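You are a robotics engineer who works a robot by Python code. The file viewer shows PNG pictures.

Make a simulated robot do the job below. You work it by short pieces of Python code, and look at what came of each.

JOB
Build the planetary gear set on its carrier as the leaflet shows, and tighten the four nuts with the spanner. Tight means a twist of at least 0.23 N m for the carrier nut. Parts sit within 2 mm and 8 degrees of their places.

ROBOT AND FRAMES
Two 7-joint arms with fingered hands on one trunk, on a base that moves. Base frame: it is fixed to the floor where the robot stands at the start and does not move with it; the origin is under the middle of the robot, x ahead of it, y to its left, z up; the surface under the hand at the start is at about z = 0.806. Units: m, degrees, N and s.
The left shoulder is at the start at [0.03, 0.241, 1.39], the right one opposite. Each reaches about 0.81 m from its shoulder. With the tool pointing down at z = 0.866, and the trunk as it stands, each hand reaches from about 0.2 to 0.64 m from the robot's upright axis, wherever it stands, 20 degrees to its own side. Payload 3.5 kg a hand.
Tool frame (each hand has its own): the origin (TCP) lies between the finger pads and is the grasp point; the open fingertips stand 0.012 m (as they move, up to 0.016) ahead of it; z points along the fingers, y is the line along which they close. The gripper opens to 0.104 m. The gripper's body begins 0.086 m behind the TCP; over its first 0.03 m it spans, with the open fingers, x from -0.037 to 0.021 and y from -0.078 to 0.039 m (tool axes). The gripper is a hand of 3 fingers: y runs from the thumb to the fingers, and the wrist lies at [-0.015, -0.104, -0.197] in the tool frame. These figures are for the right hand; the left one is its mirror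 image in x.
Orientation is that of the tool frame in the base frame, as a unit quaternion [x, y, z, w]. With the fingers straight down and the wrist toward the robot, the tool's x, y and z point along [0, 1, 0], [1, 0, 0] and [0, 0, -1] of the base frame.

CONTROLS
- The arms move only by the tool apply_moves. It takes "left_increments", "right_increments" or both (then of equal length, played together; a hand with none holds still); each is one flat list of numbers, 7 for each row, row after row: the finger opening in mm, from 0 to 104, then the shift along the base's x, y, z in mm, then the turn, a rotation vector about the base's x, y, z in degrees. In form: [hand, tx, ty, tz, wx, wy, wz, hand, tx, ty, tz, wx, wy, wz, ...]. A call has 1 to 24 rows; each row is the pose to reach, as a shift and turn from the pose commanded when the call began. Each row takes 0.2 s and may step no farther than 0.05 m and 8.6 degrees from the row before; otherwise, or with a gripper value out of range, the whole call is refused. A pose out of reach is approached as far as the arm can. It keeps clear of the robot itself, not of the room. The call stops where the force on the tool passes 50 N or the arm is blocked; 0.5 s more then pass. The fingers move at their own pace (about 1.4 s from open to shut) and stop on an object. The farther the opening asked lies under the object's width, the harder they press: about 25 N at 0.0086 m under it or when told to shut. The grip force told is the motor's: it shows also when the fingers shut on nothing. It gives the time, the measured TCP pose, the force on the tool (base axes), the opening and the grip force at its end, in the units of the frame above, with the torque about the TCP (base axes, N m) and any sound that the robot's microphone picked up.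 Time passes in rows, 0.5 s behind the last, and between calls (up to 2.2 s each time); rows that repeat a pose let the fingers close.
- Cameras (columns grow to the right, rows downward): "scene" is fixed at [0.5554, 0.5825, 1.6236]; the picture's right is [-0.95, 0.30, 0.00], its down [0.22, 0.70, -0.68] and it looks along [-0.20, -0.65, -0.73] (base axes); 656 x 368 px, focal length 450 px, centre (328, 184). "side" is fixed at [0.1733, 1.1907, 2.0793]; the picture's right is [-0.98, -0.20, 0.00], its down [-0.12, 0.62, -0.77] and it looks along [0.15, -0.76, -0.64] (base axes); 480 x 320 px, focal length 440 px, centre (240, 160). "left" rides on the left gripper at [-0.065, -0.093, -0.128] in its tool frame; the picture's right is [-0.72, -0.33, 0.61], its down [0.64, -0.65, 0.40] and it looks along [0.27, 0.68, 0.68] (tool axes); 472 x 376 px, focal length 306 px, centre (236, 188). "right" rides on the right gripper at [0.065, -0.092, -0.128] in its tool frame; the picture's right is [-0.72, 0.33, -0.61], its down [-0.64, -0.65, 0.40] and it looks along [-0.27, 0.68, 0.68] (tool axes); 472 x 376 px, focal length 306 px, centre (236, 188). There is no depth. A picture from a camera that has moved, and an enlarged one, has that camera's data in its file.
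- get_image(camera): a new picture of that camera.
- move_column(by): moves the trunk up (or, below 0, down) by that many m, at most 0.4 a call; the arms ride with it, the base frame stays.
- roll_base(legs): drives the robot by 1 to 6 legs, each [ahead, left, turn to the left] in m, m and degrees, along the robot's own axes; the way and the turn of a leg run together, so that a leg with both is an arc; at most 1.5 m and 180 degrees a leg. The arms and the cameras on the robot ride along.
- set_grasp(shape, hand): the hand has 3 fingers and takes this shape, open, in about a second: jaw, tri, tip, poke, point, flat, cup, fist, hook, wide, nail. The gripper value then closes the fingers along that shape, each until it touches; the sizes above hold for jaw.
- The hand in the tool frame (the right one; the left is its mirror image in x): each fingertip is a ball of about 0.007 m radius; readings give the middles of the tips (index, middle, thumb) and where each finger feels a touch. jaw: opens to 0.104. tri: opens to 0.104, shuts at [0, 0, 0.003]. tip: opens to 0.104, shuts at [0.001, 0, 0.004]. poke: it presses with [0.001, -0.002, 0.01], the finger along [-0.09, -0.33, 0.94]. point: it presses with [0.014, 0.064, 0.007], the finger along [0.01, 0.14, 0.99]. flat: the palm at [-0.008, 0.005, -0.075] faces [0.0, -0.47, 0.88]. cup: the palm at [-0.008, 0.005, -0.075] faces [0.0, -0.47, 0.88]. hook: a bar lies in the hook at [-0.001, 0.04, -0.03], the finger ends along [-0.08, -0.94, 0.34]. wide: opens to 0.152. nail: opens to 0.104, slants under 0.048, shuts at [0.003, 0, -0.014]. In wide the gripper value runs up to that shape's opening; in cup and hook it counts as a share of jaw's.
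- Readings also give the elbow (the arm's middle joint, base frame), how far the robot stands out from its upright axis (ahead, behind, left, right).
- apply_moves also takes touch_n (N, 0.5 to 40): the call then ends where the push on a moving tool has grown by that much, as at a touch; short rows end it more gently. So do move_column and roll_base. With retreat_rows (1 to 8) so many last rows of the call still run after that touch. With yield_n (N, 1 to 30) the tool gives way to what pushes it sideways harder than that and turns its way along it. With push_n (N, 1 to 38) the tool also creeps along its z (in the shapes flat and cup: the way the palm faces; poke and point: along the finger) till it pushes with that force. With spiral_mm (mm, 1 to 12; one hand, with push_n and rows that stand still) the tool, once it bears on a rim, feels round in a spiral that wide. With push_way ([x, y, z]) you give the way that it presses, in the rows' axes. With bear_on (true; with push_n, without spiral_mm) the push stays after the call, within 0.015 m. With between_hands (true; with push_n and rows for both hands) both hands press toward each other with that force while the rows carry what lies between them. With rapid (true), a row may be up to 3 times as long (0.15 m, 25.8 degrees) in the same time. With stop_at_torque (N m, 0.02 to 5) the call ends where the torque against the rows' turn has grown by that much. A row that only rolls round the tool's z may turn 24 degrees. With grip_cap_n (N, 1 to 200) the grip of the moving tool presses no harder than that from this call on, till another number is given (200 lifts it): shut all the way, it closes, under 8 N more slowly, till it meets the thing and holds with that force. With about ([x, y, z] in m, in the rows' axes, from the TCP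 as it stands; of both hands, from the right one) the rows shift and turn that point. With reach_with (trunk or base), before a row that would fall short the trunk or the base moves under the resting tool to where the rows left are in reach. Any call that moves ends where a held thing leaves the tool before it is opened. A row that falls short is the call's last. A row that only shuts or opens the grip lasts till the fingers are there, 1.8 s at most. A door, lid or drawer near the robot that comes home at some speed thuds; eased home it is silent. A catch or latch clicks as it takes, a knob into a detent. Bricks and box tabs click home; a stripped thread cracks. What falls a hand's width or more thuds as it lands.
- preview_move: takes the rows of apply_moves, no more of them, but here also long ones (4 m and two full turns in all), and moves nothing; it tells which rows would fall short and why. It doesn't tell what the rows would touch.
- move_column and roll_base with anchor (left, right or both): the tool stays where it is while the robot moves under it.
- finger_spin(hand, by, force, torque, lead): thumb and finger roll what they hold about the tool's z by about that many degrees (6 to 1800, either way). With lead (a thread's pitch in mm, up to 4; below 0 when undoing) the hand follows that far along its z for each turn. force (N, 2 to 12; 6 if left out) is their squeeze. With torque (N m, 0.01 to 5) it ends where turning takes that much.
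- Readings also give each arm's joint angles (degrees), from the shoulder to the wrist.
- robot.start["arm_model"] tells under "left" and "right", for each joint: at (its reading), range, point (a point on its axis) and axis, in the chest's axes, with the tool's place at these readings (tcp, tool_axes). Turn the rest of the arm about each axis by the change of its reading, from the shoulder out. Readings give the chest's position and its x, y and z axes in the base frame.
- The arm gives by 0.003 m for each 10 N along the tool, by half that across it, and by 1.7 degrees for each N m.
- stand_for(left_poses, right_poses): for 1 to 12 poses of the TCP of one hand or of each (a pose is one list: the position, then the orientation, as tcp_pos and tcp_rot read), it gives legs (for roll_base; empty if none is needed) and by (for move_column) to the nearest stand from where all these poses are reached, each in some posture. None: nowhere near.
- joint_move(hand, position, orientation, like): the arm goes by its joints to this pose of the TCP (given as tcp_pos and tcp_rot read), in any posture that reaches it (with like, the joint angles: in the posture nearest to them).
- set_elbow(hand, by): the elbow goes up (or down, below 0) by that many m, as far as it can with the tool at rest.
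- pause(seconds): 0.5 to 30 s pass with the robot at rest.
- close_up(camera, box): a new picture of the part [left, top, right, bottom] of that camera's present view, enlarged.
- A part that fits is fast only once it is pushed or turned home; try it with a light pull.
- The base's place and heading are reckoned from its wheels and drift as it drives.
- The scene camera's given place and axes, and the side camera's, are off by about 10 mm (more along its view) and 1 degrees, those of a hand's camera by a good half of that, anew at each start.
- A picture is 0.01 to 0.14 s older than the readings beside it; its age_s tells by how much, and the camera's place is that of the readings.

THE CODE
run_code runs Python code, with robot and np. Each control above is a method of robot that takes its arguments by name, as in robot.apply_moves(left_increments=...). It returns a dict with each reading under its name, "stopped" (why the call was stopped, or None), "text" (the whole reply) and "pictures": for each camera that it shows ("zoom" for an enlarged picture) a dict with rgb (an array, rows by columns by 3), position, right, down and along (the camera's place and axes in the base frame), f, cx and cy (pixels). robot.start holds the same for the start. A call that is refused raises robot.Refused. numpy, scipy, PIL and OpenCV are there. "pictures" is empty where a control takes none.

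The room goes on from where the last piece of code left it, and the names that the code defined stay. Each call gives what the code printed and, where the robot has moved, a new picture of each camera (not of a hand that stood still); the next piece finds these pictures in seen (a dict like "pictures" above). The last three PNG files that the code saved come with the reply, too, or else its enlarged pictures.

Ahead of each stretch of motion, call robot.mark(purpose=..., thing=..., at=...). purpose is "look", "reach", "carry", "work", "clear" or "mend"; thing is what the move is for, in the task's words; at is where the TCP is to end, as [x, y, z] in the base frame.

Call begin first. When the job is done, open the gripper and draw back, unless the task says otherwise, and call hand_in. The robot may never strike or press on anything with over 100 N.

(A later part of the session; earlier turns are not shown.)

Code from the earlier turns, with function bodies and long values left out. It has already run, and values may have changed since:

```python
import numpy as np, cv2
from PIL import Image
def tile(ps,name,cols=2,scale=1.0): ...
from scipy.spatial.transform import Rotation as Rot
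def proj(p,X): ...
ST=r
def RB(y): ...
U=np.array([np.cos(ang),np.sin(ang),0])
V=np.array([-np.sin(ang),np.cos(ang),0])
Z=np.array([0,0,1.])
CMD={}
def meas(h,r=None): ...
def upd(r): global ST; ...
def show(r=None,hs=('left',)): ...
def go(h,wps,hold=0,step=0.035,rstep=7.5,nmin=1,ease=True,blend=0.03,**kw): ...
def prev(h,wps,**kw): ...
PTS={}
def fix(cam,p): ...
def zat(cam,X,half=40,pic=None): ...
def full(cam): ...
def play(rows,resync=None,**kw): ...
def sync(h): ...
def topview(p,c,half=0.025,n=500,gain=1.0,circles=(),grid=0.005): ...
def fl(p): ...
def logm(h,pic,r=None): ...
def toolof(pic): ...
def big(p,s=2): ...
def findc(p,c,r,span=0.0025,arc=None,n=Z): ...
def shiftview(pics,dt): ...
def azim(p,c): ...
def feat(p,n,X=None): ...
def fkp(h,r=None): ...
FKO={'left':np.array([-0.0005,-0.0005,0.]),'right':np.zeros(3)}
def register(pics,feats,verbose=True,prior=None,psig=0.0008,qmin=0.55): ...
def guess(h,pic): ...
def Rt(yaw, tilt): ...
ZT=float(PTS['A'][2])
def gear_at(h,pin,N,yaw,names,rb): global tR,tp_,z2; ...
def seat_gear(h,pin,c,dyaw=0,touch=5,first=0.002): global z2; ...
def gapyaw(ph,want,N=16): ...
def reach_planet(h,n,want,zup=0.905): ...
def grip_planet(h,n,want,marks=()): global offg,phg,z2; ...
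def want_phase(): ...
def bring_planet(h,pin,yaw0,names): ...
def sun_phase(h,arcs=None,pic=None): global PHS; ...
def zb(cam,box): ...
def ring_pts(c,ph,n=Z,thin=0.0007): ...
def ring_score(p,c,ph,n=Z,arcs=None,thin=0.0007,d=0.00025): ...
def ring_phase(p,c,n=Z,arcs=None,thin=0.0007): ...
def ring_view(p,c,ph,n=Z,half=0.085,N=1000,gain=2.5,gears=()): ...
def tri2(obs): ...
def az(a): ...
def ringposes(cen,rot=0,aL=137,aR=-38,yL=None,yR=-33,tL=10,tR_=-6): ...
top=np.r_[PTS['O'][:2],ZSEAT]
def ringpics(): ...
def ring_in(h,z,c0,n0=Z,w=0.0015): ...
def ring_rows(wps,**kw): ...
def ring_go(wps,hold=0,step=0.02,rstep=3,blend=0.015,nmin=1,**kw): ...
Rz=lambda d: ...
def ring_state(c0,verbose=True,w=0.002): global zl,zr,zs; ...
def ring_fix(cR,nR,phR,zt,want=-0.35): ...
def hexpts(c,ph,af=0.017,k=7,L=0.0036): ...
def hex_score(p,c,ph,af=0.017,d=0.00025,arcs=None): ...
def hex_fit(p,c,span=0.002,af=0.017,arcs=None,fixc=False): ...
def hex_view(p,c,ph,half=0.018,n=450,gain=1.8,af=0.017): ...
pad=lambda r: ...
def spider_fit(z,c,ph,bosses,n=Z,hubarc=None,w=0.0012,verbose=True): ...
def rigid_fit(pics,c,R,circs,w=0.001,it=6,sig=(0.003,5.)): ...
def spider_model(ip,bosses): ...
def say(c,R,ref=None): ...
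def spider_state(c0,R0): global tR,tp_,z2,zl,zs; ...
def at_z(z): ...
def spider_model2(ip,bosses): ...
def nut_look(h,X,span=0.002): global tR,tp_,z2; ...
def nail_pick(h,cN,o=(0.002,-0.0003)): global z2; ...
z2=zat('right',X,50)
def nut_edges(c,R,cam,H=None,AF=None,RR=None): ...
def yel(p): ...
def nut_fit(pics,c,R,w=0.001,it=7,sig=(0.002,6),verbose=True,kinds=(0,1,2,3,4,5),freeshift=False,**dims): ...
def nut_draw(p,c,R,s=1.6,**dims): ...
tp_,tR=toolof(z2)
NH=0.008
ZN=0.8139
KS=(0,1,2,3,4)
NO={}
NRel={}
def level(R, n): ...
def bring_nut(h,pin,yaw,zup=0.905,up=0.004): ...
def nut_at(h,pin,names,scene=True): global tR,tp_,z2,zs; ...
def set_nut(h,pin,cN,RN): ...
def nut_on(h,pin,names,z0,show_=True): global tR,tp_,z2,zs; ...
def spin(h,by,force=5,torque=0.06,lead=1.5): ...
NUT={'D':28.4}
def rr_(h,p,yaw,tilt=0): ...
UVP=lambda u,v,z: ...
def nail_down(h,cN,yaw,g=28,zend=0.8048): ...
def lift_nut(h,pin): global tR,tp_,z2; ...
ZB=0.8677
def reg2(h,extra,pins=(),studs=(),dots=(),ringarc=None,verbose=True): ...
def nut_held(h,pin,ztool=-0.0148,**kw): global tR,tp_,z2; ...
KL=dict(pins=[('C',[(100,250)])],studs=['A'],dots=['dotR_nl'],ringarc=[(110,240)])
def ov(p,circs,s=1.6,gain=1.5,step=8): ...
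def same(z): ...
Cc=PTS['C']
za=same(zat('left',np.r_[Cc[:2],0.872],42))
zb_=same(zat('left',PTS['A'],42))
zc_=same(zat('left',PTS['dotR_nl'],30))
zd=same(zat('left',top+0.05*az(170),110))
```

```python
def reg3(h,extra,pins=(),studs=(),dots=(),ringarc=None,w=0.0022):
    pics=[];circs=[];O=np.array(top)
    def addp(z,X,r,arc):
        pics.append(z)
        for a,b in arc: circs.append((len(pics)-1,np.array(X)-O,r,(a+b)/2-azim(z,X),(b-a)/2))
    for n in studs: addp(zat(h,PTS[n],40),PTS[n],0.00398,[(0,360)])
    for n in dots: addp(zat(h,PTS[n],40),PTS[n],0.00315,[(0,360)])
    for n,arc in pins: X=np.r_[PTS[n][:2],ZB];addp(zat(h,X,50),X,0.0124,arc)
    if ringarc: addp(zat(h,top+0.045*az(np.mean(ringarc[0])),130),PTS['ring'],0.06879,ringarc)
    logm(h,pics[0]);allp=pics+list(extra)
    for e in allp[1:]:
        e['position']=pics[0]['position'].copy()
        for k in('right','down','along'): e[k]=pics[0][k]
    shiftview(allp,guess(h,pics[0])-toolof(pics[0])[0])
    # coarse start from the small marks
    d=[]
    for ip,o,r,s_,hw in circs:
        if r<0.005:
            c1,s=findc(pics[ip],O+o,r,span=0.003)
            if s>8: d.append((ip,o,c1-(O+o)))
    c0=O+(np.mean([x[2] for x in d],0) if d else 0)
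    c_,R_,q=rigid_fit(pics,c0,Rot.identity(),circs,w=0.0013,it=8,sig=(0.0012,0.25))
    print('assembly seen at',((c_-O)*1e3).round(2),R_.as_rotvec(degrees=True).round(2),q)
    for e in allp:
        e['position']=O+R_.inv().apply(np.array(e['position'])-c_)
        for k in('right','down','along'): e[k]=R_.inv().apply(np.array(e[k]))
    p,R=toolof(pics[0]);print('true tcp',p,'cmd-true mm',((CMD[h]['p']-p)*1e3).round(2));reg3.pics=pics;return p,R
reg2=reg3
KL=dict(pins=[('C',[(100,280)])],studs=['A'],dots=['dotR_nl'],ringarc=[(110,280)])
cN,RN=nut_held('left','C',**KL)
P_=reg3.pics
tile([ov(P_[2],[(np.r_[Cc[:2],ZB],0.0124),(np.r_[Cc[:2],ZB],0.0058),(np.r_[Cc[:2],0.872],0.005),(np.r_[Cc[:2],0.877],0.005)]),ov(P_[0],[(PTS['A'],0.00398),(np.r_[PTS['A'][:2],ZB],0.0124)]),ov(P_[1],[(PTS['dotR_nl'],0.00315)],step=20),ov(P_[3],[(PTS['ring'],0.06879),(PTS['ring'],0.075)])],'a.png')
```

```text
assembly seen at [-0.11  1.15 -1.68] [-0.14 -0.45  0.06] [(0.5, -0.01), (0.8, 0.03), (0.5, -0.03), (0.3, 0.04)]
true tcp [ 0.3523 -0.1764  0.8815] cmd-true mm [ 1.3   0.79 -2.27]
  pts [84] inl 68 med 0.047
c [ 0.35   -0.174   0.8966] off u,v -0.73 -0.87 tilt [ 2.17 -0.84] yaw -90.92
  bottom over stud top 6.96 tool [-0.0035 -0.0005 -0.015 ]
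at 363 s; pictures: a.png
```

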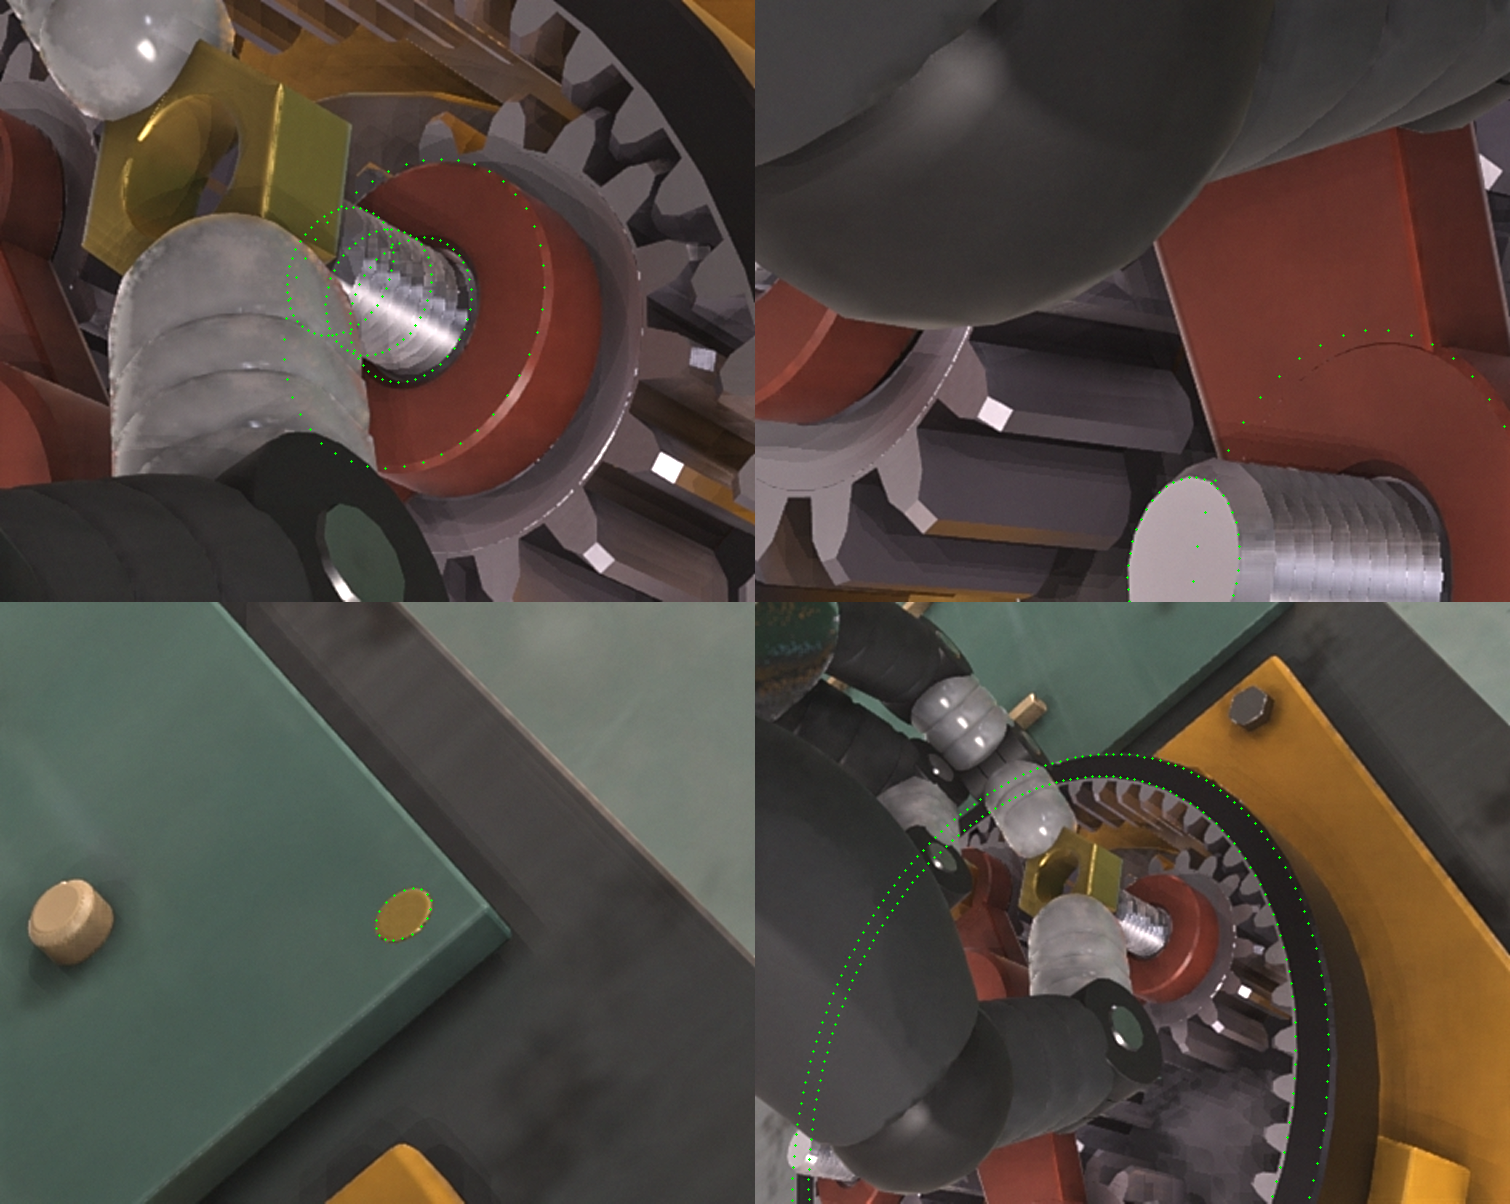

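```python
def set_nut(h,pin,cN,RN,n=11):
    CMD[h].update(p=tp_.copy(),R=tR);NO[h]=tR.inv().apply(cN-tp_);NRel[h]=tR.inv()*RN
    R=level(tR,RN.apply(Z));at=lambda dz:np.r_[PTS[pin][:2],ZT+NH+dz]-R.apply(NO[h]);d0=cN[2]-NH-ZT
    play({h:[(at(max(0.002,d0-0.003)),R,0),(at(0.0015),R,0),(at(0.0005),R,0)]+[(at(-0.0002),R,0)]*n},push_n=2,push_way=[0,0,-1]);show(hs=(h,))
set_nut('left','C',cN+0.0002*V-[0,0,0.001],RN)
cN,RN=nut_held('left','C',**KL)
```

```text
t 365.5 stopped: None
  left [ 0.3536 -0.1758  0.8634] tilt/yaw [ -0.7   -3.84 -89.98] cmd-meas mm [0. 0. 0.] F [-0.6, 0.0, 0.9] T [0.02, 0.02, -0.01] open 0.0136 grip 5.2
   tips [[-0.003, 0.0124, -0.014], [0.0088, -0.0023, -0.057], [-0.0016, -0.0146, -0.0152]] q [67.6, 30.1, -102.1, 92.4, 89.2, -30.2, -37.4]
   | left_mean force: [-0.12, -0.22, 0.51]
   | left_touch: [[-0.0011, 0.0082, -0.0117], -, [-0.0022, -0.0085, -0.0151]]
   | right_mean force: [-0.05, -0.11, -0.15]
   | left joints allow a turn about the tool's z of: [150.0, 0.0]
assembly seen at [0.07 0.5  0.36] [-0.2  -0.29 -0.17] [(0.6, -0.02), (0.7, 0.06), (0.5, -0.01), (0.2, 0.06)]
true tcp [ 0.3536 -0.1761  0.8642] cmd-true mm [ 0.02  0.34 -0.77]
  pts [43] inl 35 med 0.044
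c [ 0.3507 -0.1721  0.8782] off u,v -0.83 1.2 tilt [-4.54  1.93] yaw -89.71
  bottom over stud top -11.36 tool [-0.0041 -0.0016 -0.0143]
at 366 s; pictures: scene, left, side, a.png
```

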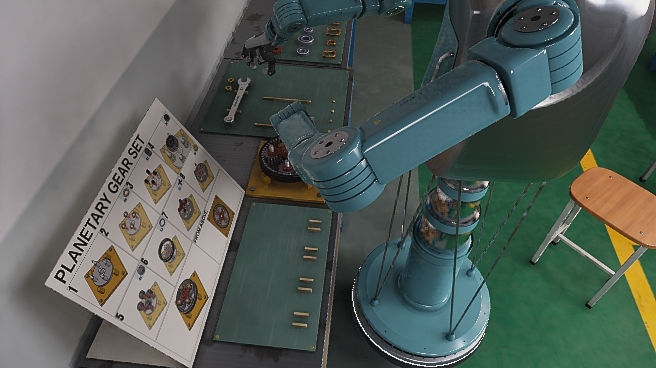

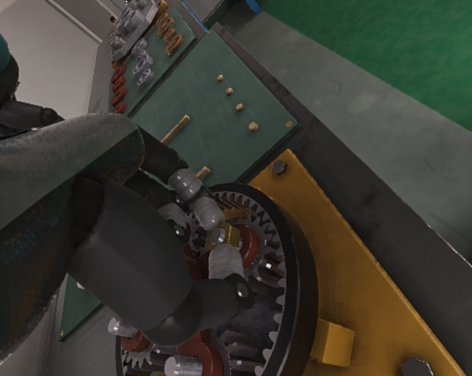

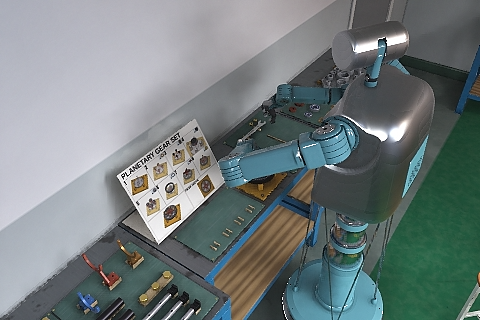

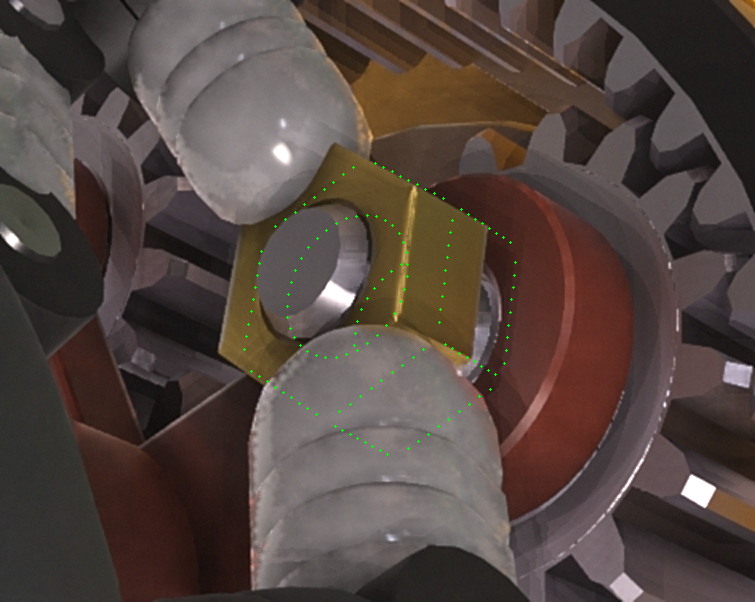

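```python
def nut_on(h,pin,z0,rng=(-0.003,0.0021),**kw):
    global z2,tp_,tR
    X=np.r_[PTS[pin][:2],z0];z2=zat(h,X-[0,0,0.004],50);tp_,tR=reg3(h,[z2],**kw)
    best=max((hex_score(z2,X+[0,0,dz]+du*U+dv*V,ph,d=0.0003),dz,ph,du,dv) for dz in np.arange(*rng,0.0004) for ph in np.arange(0,60,3.) for du in(-0.0005,0,0.0005) for dv in(-0.0005,0,0.0005))
    c_,R_=nut_fit([z2],X+[0,0,best[1]]+best[3]*U+best[4]*V,Rz(best[2]),w=0.0008,sig=(0.0005,3),kinds=KS)
    cam=fix(h,z2)['position'];d=c_-cam;t=((X-cam)[:2]@d[:2])/(d[:2]@d[:2]);c2=cam+d*t
    say(c2,R_,PTS[pin]);print('  top z',round(c_[2],4),'if on axis',round(c2[2],4),'tool',tR.inv().apply(c2-tp_).round(4))
    Image.fromarray(nut_draw(z2,c_,R_)).save('a.png');return c2,R_
cN,RN=nut_on('left','C',0.880,**KL)
```

```text
assembly seen at [0.05 0.53 0.4 ] [-0.2  -0.29 -0.16] [(0.6, -0.03), (0.7, 0.06), (0.5, -0.01), (0.2, 0.11)]
true tcp [ 0.3536 -0.1762  0.8641] cmd-true mm [ 0.    0.37 -0.72]
  pts [58] inl 50 med 0.025
c [ 0.3511 -0.1735  0.8804] off u,v 0.05 0.03 tilt [ 1.22 -0.59] yaw 29.81
  top z 0.8802 if on axis 0.8804 tool [-0.0032 -0.0003 -0.0164]
at 366 s; pictures: a.png
```

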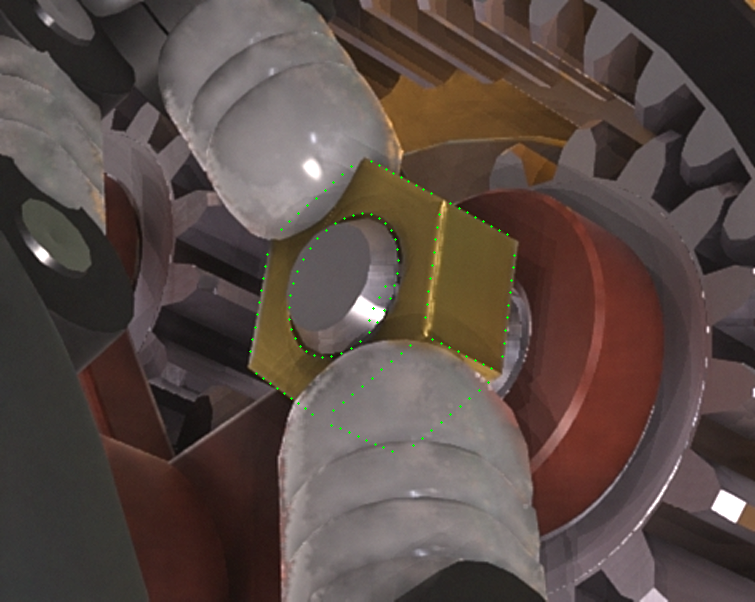

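```python
def upright(h,cN):
    CMD[h].update(p=tp_.copy(),R=tR);y=(tR*RB(0).inv()).as_euler('xyz',degrees=True)[2];R=Rt(y,0);o=tR.inv().apply(cN-tp_)
    play({h:[(cN-R.apply(o),R,0)]*3},push_n=1.5,push_way=[0,0,-1])
robot.mark(purpose="work",thing="nut",at=fl(CMD['left']['p']-[0,0,0.004]))
upright('left',cN);show()
spin('left',1000,torque=0.055)
cN,RN=nut_on('left','C',0.8775,rng=(-0.0025,0.003),**KL)
```

```text
t 366.3 stopped: None
  left [ 0.3532 -0.1745  0.8653] tilt/yaw [  0.54  -0.23 -90.  ] cmd-meas mm [0. 0. 0.] F [0.3, -1.6, 1.2] T [0.02, 0.03, -0.02] open 0.014 grip 4.9
   tips [[-0.0026, 0.0134, -0.014], [0.0088, -0.0023, -0.057], [-0.0016, -0.0146, -0.0152]] q [69.8, 28.2, -103.7, 92.5, 85.2, -33.0, -31.2]
   | left_mean force: [-1.08, -1.19, 2.37]
   | left_touch: [[0.0, 0.0075, -0.011], -, [-0.0016, -0.009, -0.0153]]
   | right_mean force: [-0.2, 0.03, 0.21]
   | left joints allow a turn about the tool's z of: [150.0, 0.0]
t 429.1 stopped: the twist at the wrist rose to the torque asked for
  left [ 0.3557 -0.1756  0.8643] tilt/yaw [  0.51  -0.34 -90.23] cmd-meas mm [0. 0. 0.] F [0.9, 0.1, -0.1] T [-0.04, 0.01, -0.02] open 0.0348 grip 0.1
   tips [[-0.0021, 0.0244, -0.0135], [0.0087, -0.0032, -0.0468], [-0.0026, -0.0258, -0.0148]] q [69.2, 28.3, -102.9, 92.1, 85.5, -33.5, -32.3]
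   | fingers rolled: 941.0
   | strokes: 27
   | stopped: the twist at the wrist rose to the torque asked for
assembly seen at [ 0.69 -0.36  0.9 ] [-0.44 -0.31 -0.03] [(0.7, -0.01), (0.8, 0.03), (0.5, -0.03), (0.2, 0.14)]
true tcp [ 0.3551 -0.1748  0.8638] cmd-true mm [ 0.55 -0.79  0.53]
  pts [107] inl 85 med 0.029
c [ 0.3509 -0.1736  0.876 ] off u,v -0.08 -0.06 tilt [ 0.35 -0.45] yaw 20.4
  top z 0.8761 if on axis 0.876 tool [-0.0043  0.0005 -0.0122]
at 429 s; pictures: scene, left, side, a.png
```

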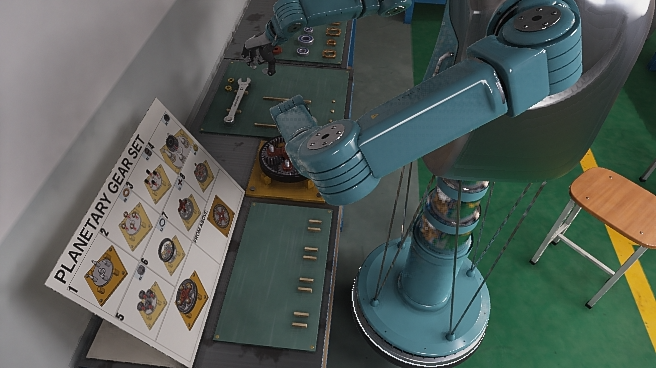

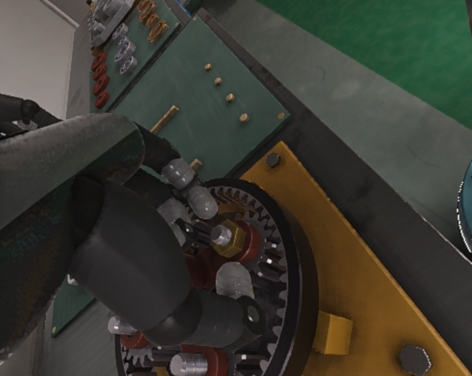

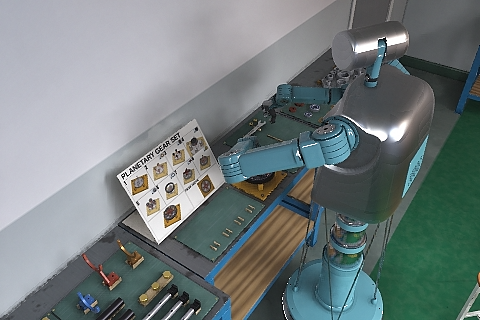

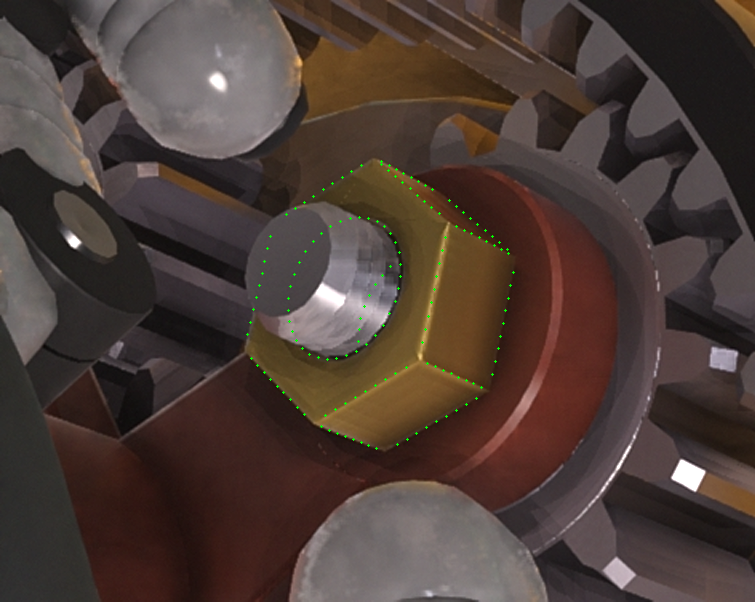

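```python
NUT['C']=20.4
w=UVP(0.36,0.36,0.93);robot.mark(purpose="clear",thing="nut",at=fl(w))
p0=CMD['left']['p'];wps=[(np.r_[p0[:2],0.90],None,None),(w,Rt(-45,0),50)];t=prev('left',wps,step=0.04,blend=0.02)
if 'every row' in t:
    go('left',wps,step=0.04,blend=0.02);show()
    robot.mark(purpose="reach",thing="nut",at=fl(np.r_[PTS['n2'][:2],0.799]))
    r=upd(robot.move_column(by=-0.12,anchor='both'));show(hs=('left','right'))
    sync('left');sync('right');CHEST=(np.array(r['chest position']),np.array(r['chest axes']).T);print(CHEST[0],fkp('right')+FKO['right']-meas('right')[0])
```

```text
preview: every row is in reach
left fingertips at the last pose, as now bent (base frame): [[0.472, 0.123, 0.944], [0.472, 0.153, 0.977], [0.454, 0.169, 0.945]]
t 431.6 stopped: None
  left [0.4656 0.1451 0.9315] tilt/yaw [  0.47  -0.32 -44.9 ] cmd-meas mm [ 0.1 -0.3 -1.5] F [0.0, -0.4, -0.3] T [0.03, 0.03, -0.01] open 0.0499 grip 0.1
   tips [[-0.001, 0.031, -0.0134], [0.0087, -0.0032, -0.0468], [-0.0001, -0.0318, -0.0123]] q [71.2, 87.8, -102.1, 114.0, 93.3, -24.1, -29.7]
   | left joints allow a turn about the tool's z of: [180.0, 0.0]
t 433.9 stopped: None
  left [0.4659 0.145  0.9319] tilt/yaw [  0.54  -0.23 -45.01] cmd-meas mm [-0.2 -0.2 -1.9] F [0.1, -0.8, 1.0] T [-0.04, 0.01, 0.0] open 0.0499 grip 0.1
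   tips [[-0.001, 0.031, -0.0134], [0.0087, -0.0032, -0.0468], [-0.0001, -0.0318, -0.0123]] q [84.9, 102.0, -89.9, 128.4, 99.0, -43.2, -25.9]
  right [ 0.3927 -0.5122  0.886 ] tilt/yaw [  0.16   0.01 -30.1 ] cmd-meas mm [ 0.6 -0.  -1. ] F [-0.6, -0.5, 0.4] T [0.02, 0.03, 0.0] open 0.0277 grip 0.0
   tips [[0.0021, 0.0205, -0.0143], [-0.0088, -0.0035, -0.0469], [0.0018, -0.0204, -0.0146]] q [47.7, 34.6, -38.6, 104.6, 17.1, -98.1, 64.1]
[ 0.0404 -0.0596  1.1839] [ 0.0007  0.0002 -0.    ]
at 434 s; pictures: scene, left, side
```

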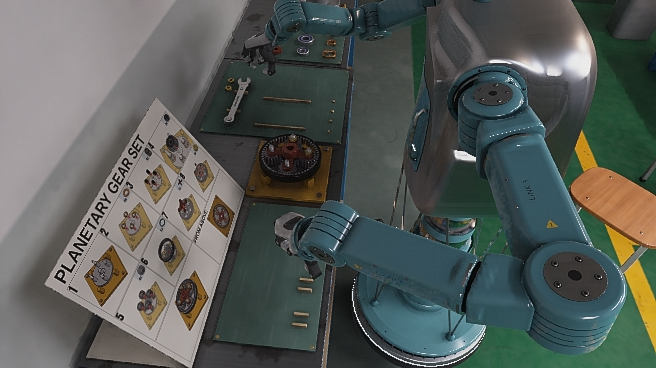

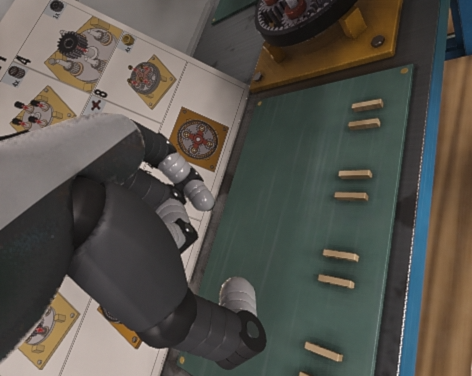

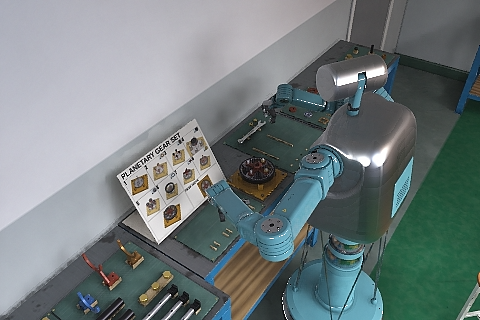

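```python
R=Rt(-55,0);tgt=np.r_[PTS['n2'][:2],0.8048]-R.apply([0.002,-0.0005,0])
wps=[(np.r_[tgt[:2],0.86],R,25),(np.r_[tgt[:2],0.824],R,25)]
t=prev('right',wps+[(tgt-[0,0,0.008],R,25)],step=0.03,blend=0.02)
if 'every row' in t:
    go('right',wps,step=0.03,blend=0.02);show(hs=('right',))
    cN,phN=nut_look('right',np.r_[PTS['n2'][:2],ZN]);z3=full('right');z3['position']=z2['position'].copy()
    def footprint(p,X,R,zp,g=0.025):
        im=topview(p,np.r_[X[:2],zp],0.065,650,1.5,grid=0.01);k=649/0.13
        for poly in([(-0.008,-g/2),(-0.008,-g/2-0.038),(0.008,-g/2-0.038),(0.008,-g/2)],[(-0.008,g/2),(-0.008,g/2+0.033),(0.008,g/2+0.033),(0.008,g/2)]):
            P=np.array([R.apply([a,b,0]) for a,b in poly]);cv2.polylines(im,[np.c_[(0.065-P@V)*k,(0.065-P@U)*k].astype(np.int32)],True,(0,255,0),1)
        return im
    tile([footprint(z3,cN,R,0.8139),footprint(z3,cN,R,0.8205)],'a.png')
```

```text
preview: every row is in reach
right fingertips at the last pose, as now bent (base frame): [[0.474, -0.627, 0.81], [0.458, -0.604, 0.843], [0.466, -0.586, 0.811]]
t 435.6 stopped: None
  right [ 0.4653 -0.6067  0.8223] tilt/yaw [  0.1   -0.06 -55.19] cmd-meas mm [ 2.2 -0.4  1.7] F [0.7, 0.3, 0.1] T [-0.02, 0.02, -0.01] open 0.0264 grip 0.1
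   tips [[0.0023, 0.0197, -0.0136], [-0.0088, -0.0035, -0.0469], [0.0018, -0.0204, -0.0146]] q [61.8, 17.5, -38.9, 52.9, 4.9, -82.5, 73.5]
   | right joints allow a turn about the tool's z of: [20.0, -100.0]
nut [ 0.4694 -0.6062  0.8139] moved [-0.  0.  0.] ph 12.8 20.1 in tool [0.003  0.0002 0.0085]
at 436 s; pictures: scene, right, side, a.png
```

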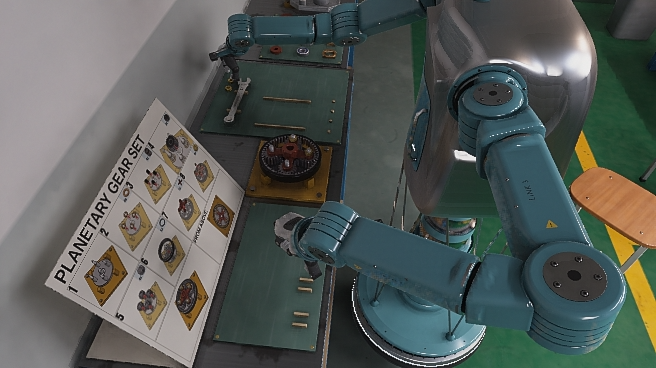

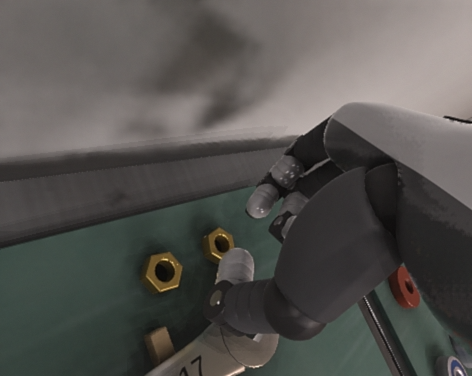

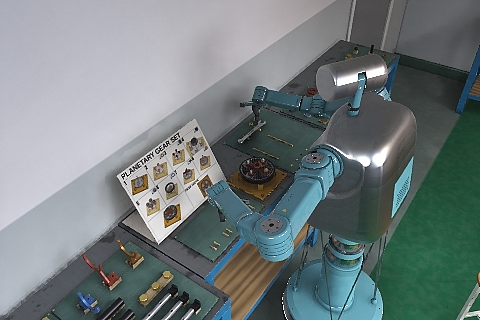

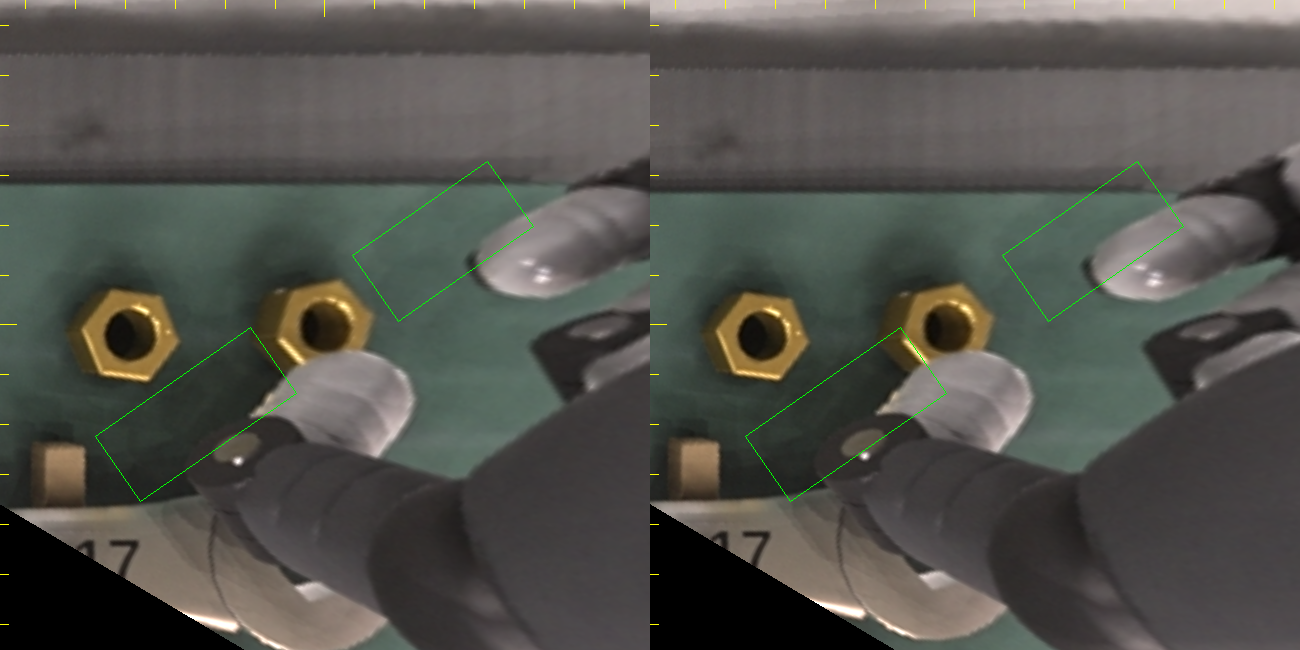

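```python
CMD['right'].update(p=tp_.copy(),R=tR);R=Rt(-58,0);tgt=np.r_[cN[:2],0.8035]-R.apply([0.002,-0.0005,0])
play({'right':[(np.r_[tgt[:2],z_],R,23) for z_ in(0.820,0.8165,0.812,0.8075,0.8045,0.8035,0.8035)]},touch_n=2.5);show(hs=('right',))
cN,phN=nut_look('right',cN);z3=zat('right',cN-0.015*U+0.02*V,100);zs=zat('scene',cN-0.01*U,20);tile([big(z3,1.6),big(zs,1.2)],'a.png')
```

```text
t 437.2 stopped: None
  right [ 0.469  -0.6079  0.8033] tilt/yaw [ -0.1    0.05 -57.72] cmd-meas mm [-1.6  0.9  0.2] F [0.3, 0.0, -1.2] T [-0.01, 0.0, -0.01] open 0.0226 grip 0.1
   tips [[0.0016, 0.0191, -0.0133], [-0.0088, -0.0035, -0.0469], [0.0021, -0.0195, -0.0155]] q [62.6, 14.9, -39.1, 46.0, 3.1, -79.5, 76.4]
   | right joints allow a turn about the tool's z of: [10.0, -100.0]
nut [ 0.4695 -0.6068  0.8139] moved [ 0.2 -0.6  0. ] ph 15.8 16.3 in tool [ 0.0012 -0.0011 -0.0102]
at 437 s; pictures: scene, right, side, a.png
```

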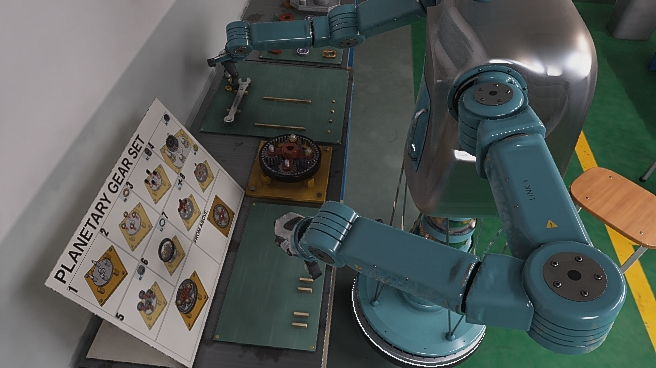

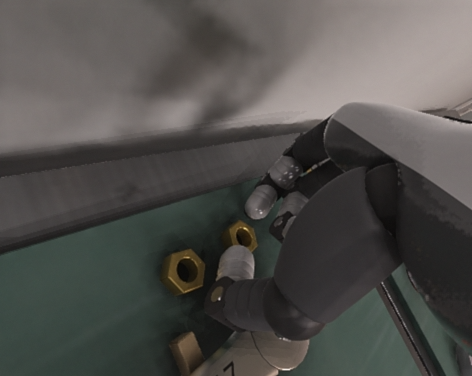

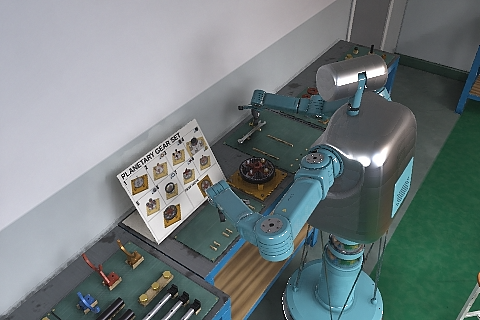

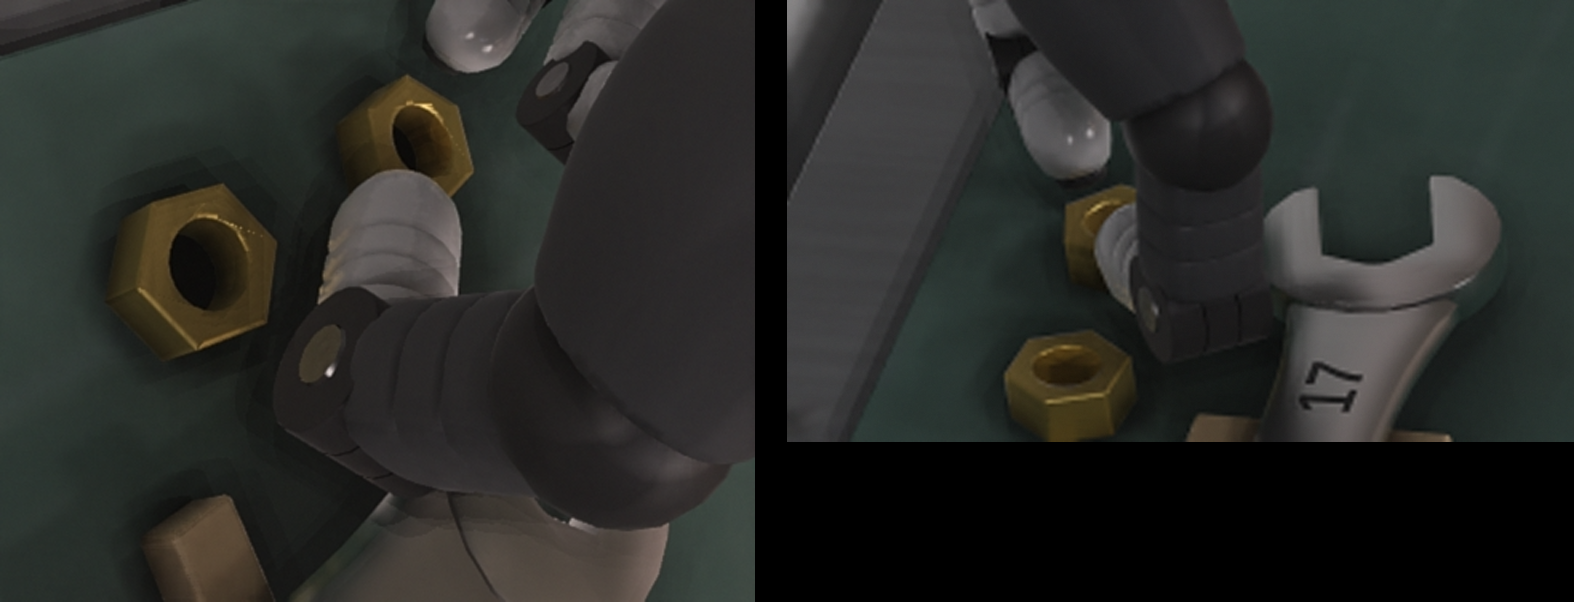

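```python
def nail_pick(h,cN,o=(0.002,-0.0003)):
    global z2
    R=CMD[h]['R'];d=cN-(tp_+tR.apply([o[0] if h=='right' else -o[0],o[1],0]));d[2]=0
    p1=CMD[h]['p']+d
    play({h:[(p1-[0,0,0.0015],R,CMD[h]['g'])]*4},push_n=3);show(hs=(h,))
    play({h:[(CMD[h]['p'],CMD[h]['R'],0)]*2},push_n=3,grip_cap_n=5);show(hs=(h,))
    z2=zat(h,cN,50);Image.fromarray(big(z2,1.6)).save('a.png')
nail_pick('right',cN)
if 0.009<ST['right_opening']<0.019: lift_nut('right','B')
```

```text
t 438.3 stopped: None
  right [ 0.4682 -0.6082  0.7996] tilt/yaw [ -0.01  -0.26 -57.84] cmd-meas mm [0. 0. 0.] F [-0.7, -0.1, 3.2] T [-0.03, 0.01, 0.02] open 0.0233 grip 0.1
   tips [[0.0033, 0.0192, -0.0139], [-0.0088, -0.0035, -0.0469], [0.0021, -0.0195, -0.0155]] q [62.2, 14.8, -39.1, 45.6, 2.9, -78.8, 76.8]
   | left_mean force: [0.1, -0.25, 0.21]
   | right_mean force: [-0.01, -0.26, 1.0]
   | right_touch: [[0.0065, 0.0151, -0.0065], -, -]
   | right joints allow a turn about the tool's z of: [10.0, -100.0]
t 439.2 stopped: None
  right [ 0.4682 -0.6084  0.7991] tilt/yaw [ -0.11  -0.2  -57.84] cmd-meas mm [0. 0. 0.] F [0.1, -1.3, 2.3] T [-0.04, -0.01, -0.01] open 0.0155 grip 5.3
   tips [[0.0028, 0.0126, -0.0146], [-0.0092, -0.004, -0.0494], [0.0033, -0.0162, -0.0157]] q [62.3, 14.8, -39.1, 45.5, 2.9, -78.7, 76.8]
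   | left_mean force: [-0.24, -0.05, -0.13]
   | right_mean force: [-0.23, -0.91, 2.63]
   | right_touch: [[0.004, 0.0115, -0.0108], -, [0.0028, -0.0094, -0.015]]
   | right joints allow a turn about the tool's z of: [10.0, -100.0]
t 440.4 stopped: None
  right [ 0.4677 -0.6072  0.8243] tilt/yaw [ -0.05  -0.1  -57.84] cmd-meas mm [ 0.5 -1.2  0.8] F [0.4, 0.3, 0.0] T [-0.03, 0.0, 0.01] open 0.0133 grip 5.1
   tips [[0.0028, 0.0126, -0.0146], [-0.0093, -0.0032, -0.0563], [0.0033, -0.0151, -0.0156]] q [62.6, 16.3, -38.2, 50.7, 3.5, -83.4, 75.3]
   | right_touch: [[0.0014, 0.0076, -0.0123], -, [0.0026, -0.0086, -0.0135]]
   | right joints allow a turn about the tool's z of: [20.0, -100.0]
  pts [75] inl 49 med 0.057
c [ 0.4684 -0.6083  0.8392] off u,v 0.61 -0.35 tilt [ 3.61 -4.72] yaw -54.12
tool [ 0.0023  0.0001 -0.0153]
at 440 s; pictures: scene, right, side, a.png, b.png
```

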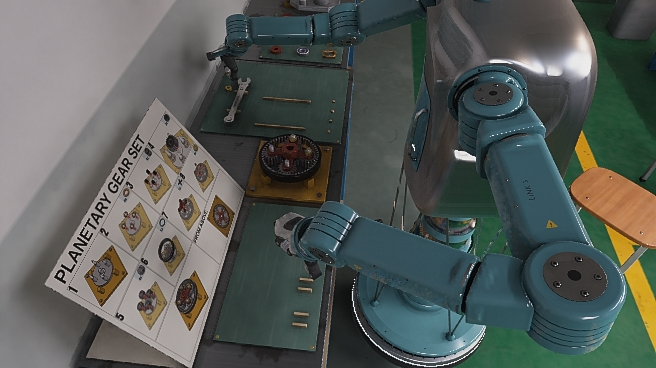

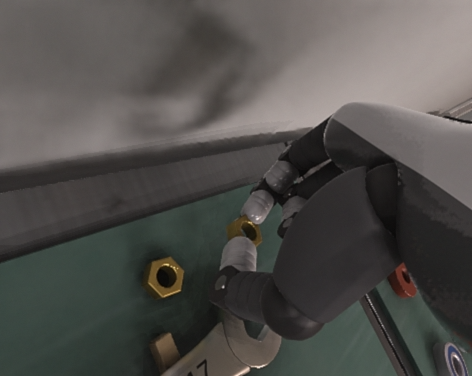

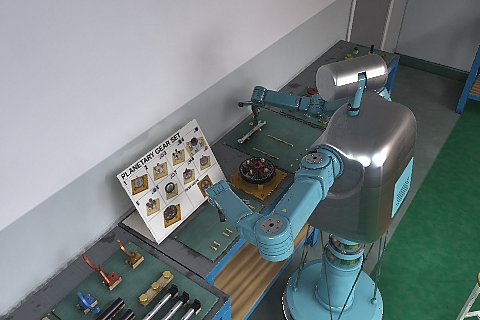

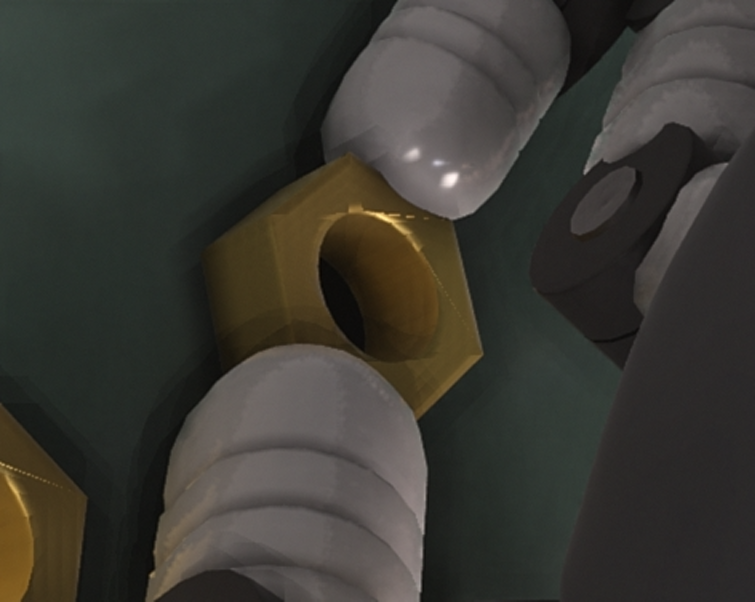

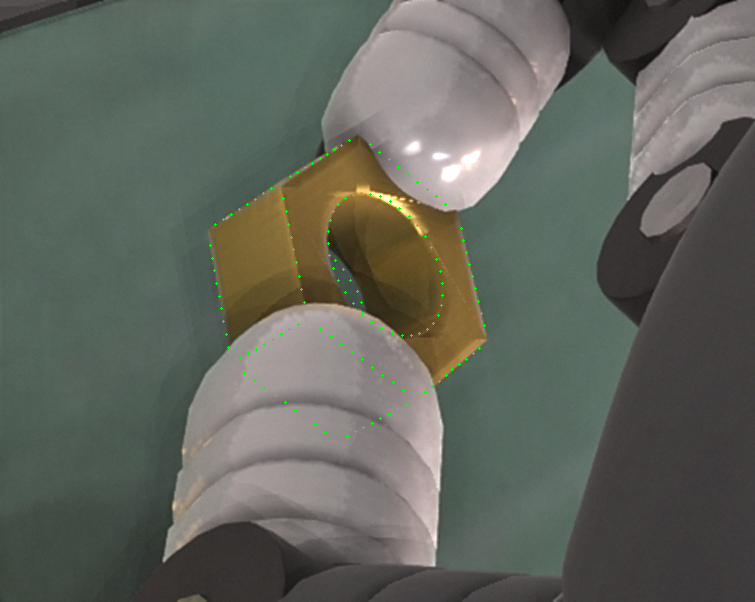

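```python
CMD['right'].update(p=tp_.copy(),R=tR)
NRel['right']=tR.inv()*Rot.from_rotvec(0.4*np.cross((tR*NRel['right']).apply(Z),Z))*tR*NRel['right']
bring_nut('right','A',5,zup=0.895);Image.fromarray(big(full('right'))).save('b.png')
def nut_held2(h,pin,**kw):
    global z2,zs,tp_,tR
    X=meas(h)[0]+CMD[h]['R'].apply(NO[h]);z2=zat(h,X-[0,0,0.004],50);tp_,tR=reg3(h,[z2],**kw);zs=zat('scene',X-[0,0,0.008],14)
    c_,R_=nut_fit([z2],tp_+tR.apply(NO[h]),tR*NRel[h],w=0.0012,sig=(0.0007,6),kinds=KS);say(c_,R_,PTS[pin])
    c_,R_=nut_fit([z2,zs],c_,R_,w=0.001,sig=(0.001,4),kinds=KS);say(c_,R_,PTS[pin]);print('  bottom over stud top',round((c_[2]-NH-ZT)*1e3,2),'tool',tR.inv().apply(c_-tp_).round(4))
    im=nut_draw(zs,c_,R_,1.2);q=fix('scene',zs)
    for x in proj(q,np.array([np.r_[PTS[pin][:2],ZB]+0.0124*az(a) for a in range(0,360,10)])): cv2.circle(im,(int(x[0]*1.2),int(x[1]*1.2)),1,(255,255,0),-1)
    tile([nut_draw(z2,c_,R_),im],'a.png');return c_,R_
KA=dict(pins=[('A',[(70,200)])],studs=['C'],dots=['dotL_fr'],ringarc=[(45,170)])
cN,RN=nut_held2('right','A',**KA)
```

```text
t 444.2 stopped: None
  right [ 0.4127 -0.1511  0.879 ] tilt/yaw [-1.42 -3.23  4.98] cmd-meas mm [-2.3 -1.9 -0.6] F [0.0, 0.3, -0.3] T [-0.01, 0.0, -0.01] open 0.0123 grip 5.5
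   tips [[0.0042, 0.0127, -0.0146], [-0.0093, -0.0032, -0.0563], [0.0033, -0.0151, -0.0156]] q [49.1, -0.4, -68.2, 108.0, 1.3, -105.2, 64.8]
   | right_touch: [[0.002, 0.0081, -0.0116], -, [0.0032, -0.0094, -0.0136]]
   | right joints allow a turn about the tool's z of: [20.0, -200.0]
assembly seen at [ 2.1  -1.22 -1.72] [-0.05 -0.83  0.41] [(0.2, 0.03), (0.9, 0.03), (0.7, 0.01), (0.6, -0.03)]
true tcp [ 0.4108 -0.1499  0.8807] cmd-true mm [-0.34 -3.12 -2.36]
  pts [89] inl 67 med 0.061
c [ 0.4101 -0.1464  0.896 ] off u,v -1.93 3.78 tilt [-0.19  0.78] yaw 8.97
  pts [88, 28] inl 92 med 0.064
c [ 0.4101 -0.1463  0.896 ] off u,v -1.98 3.82 tilt [-0.19  0.93] yaw 9.05
  bottom over stud top 6.38 tool [ 0.0032 -0.001  -0.0153]
at 444 s; pictures: scene, right, side, b.png, a.png
```

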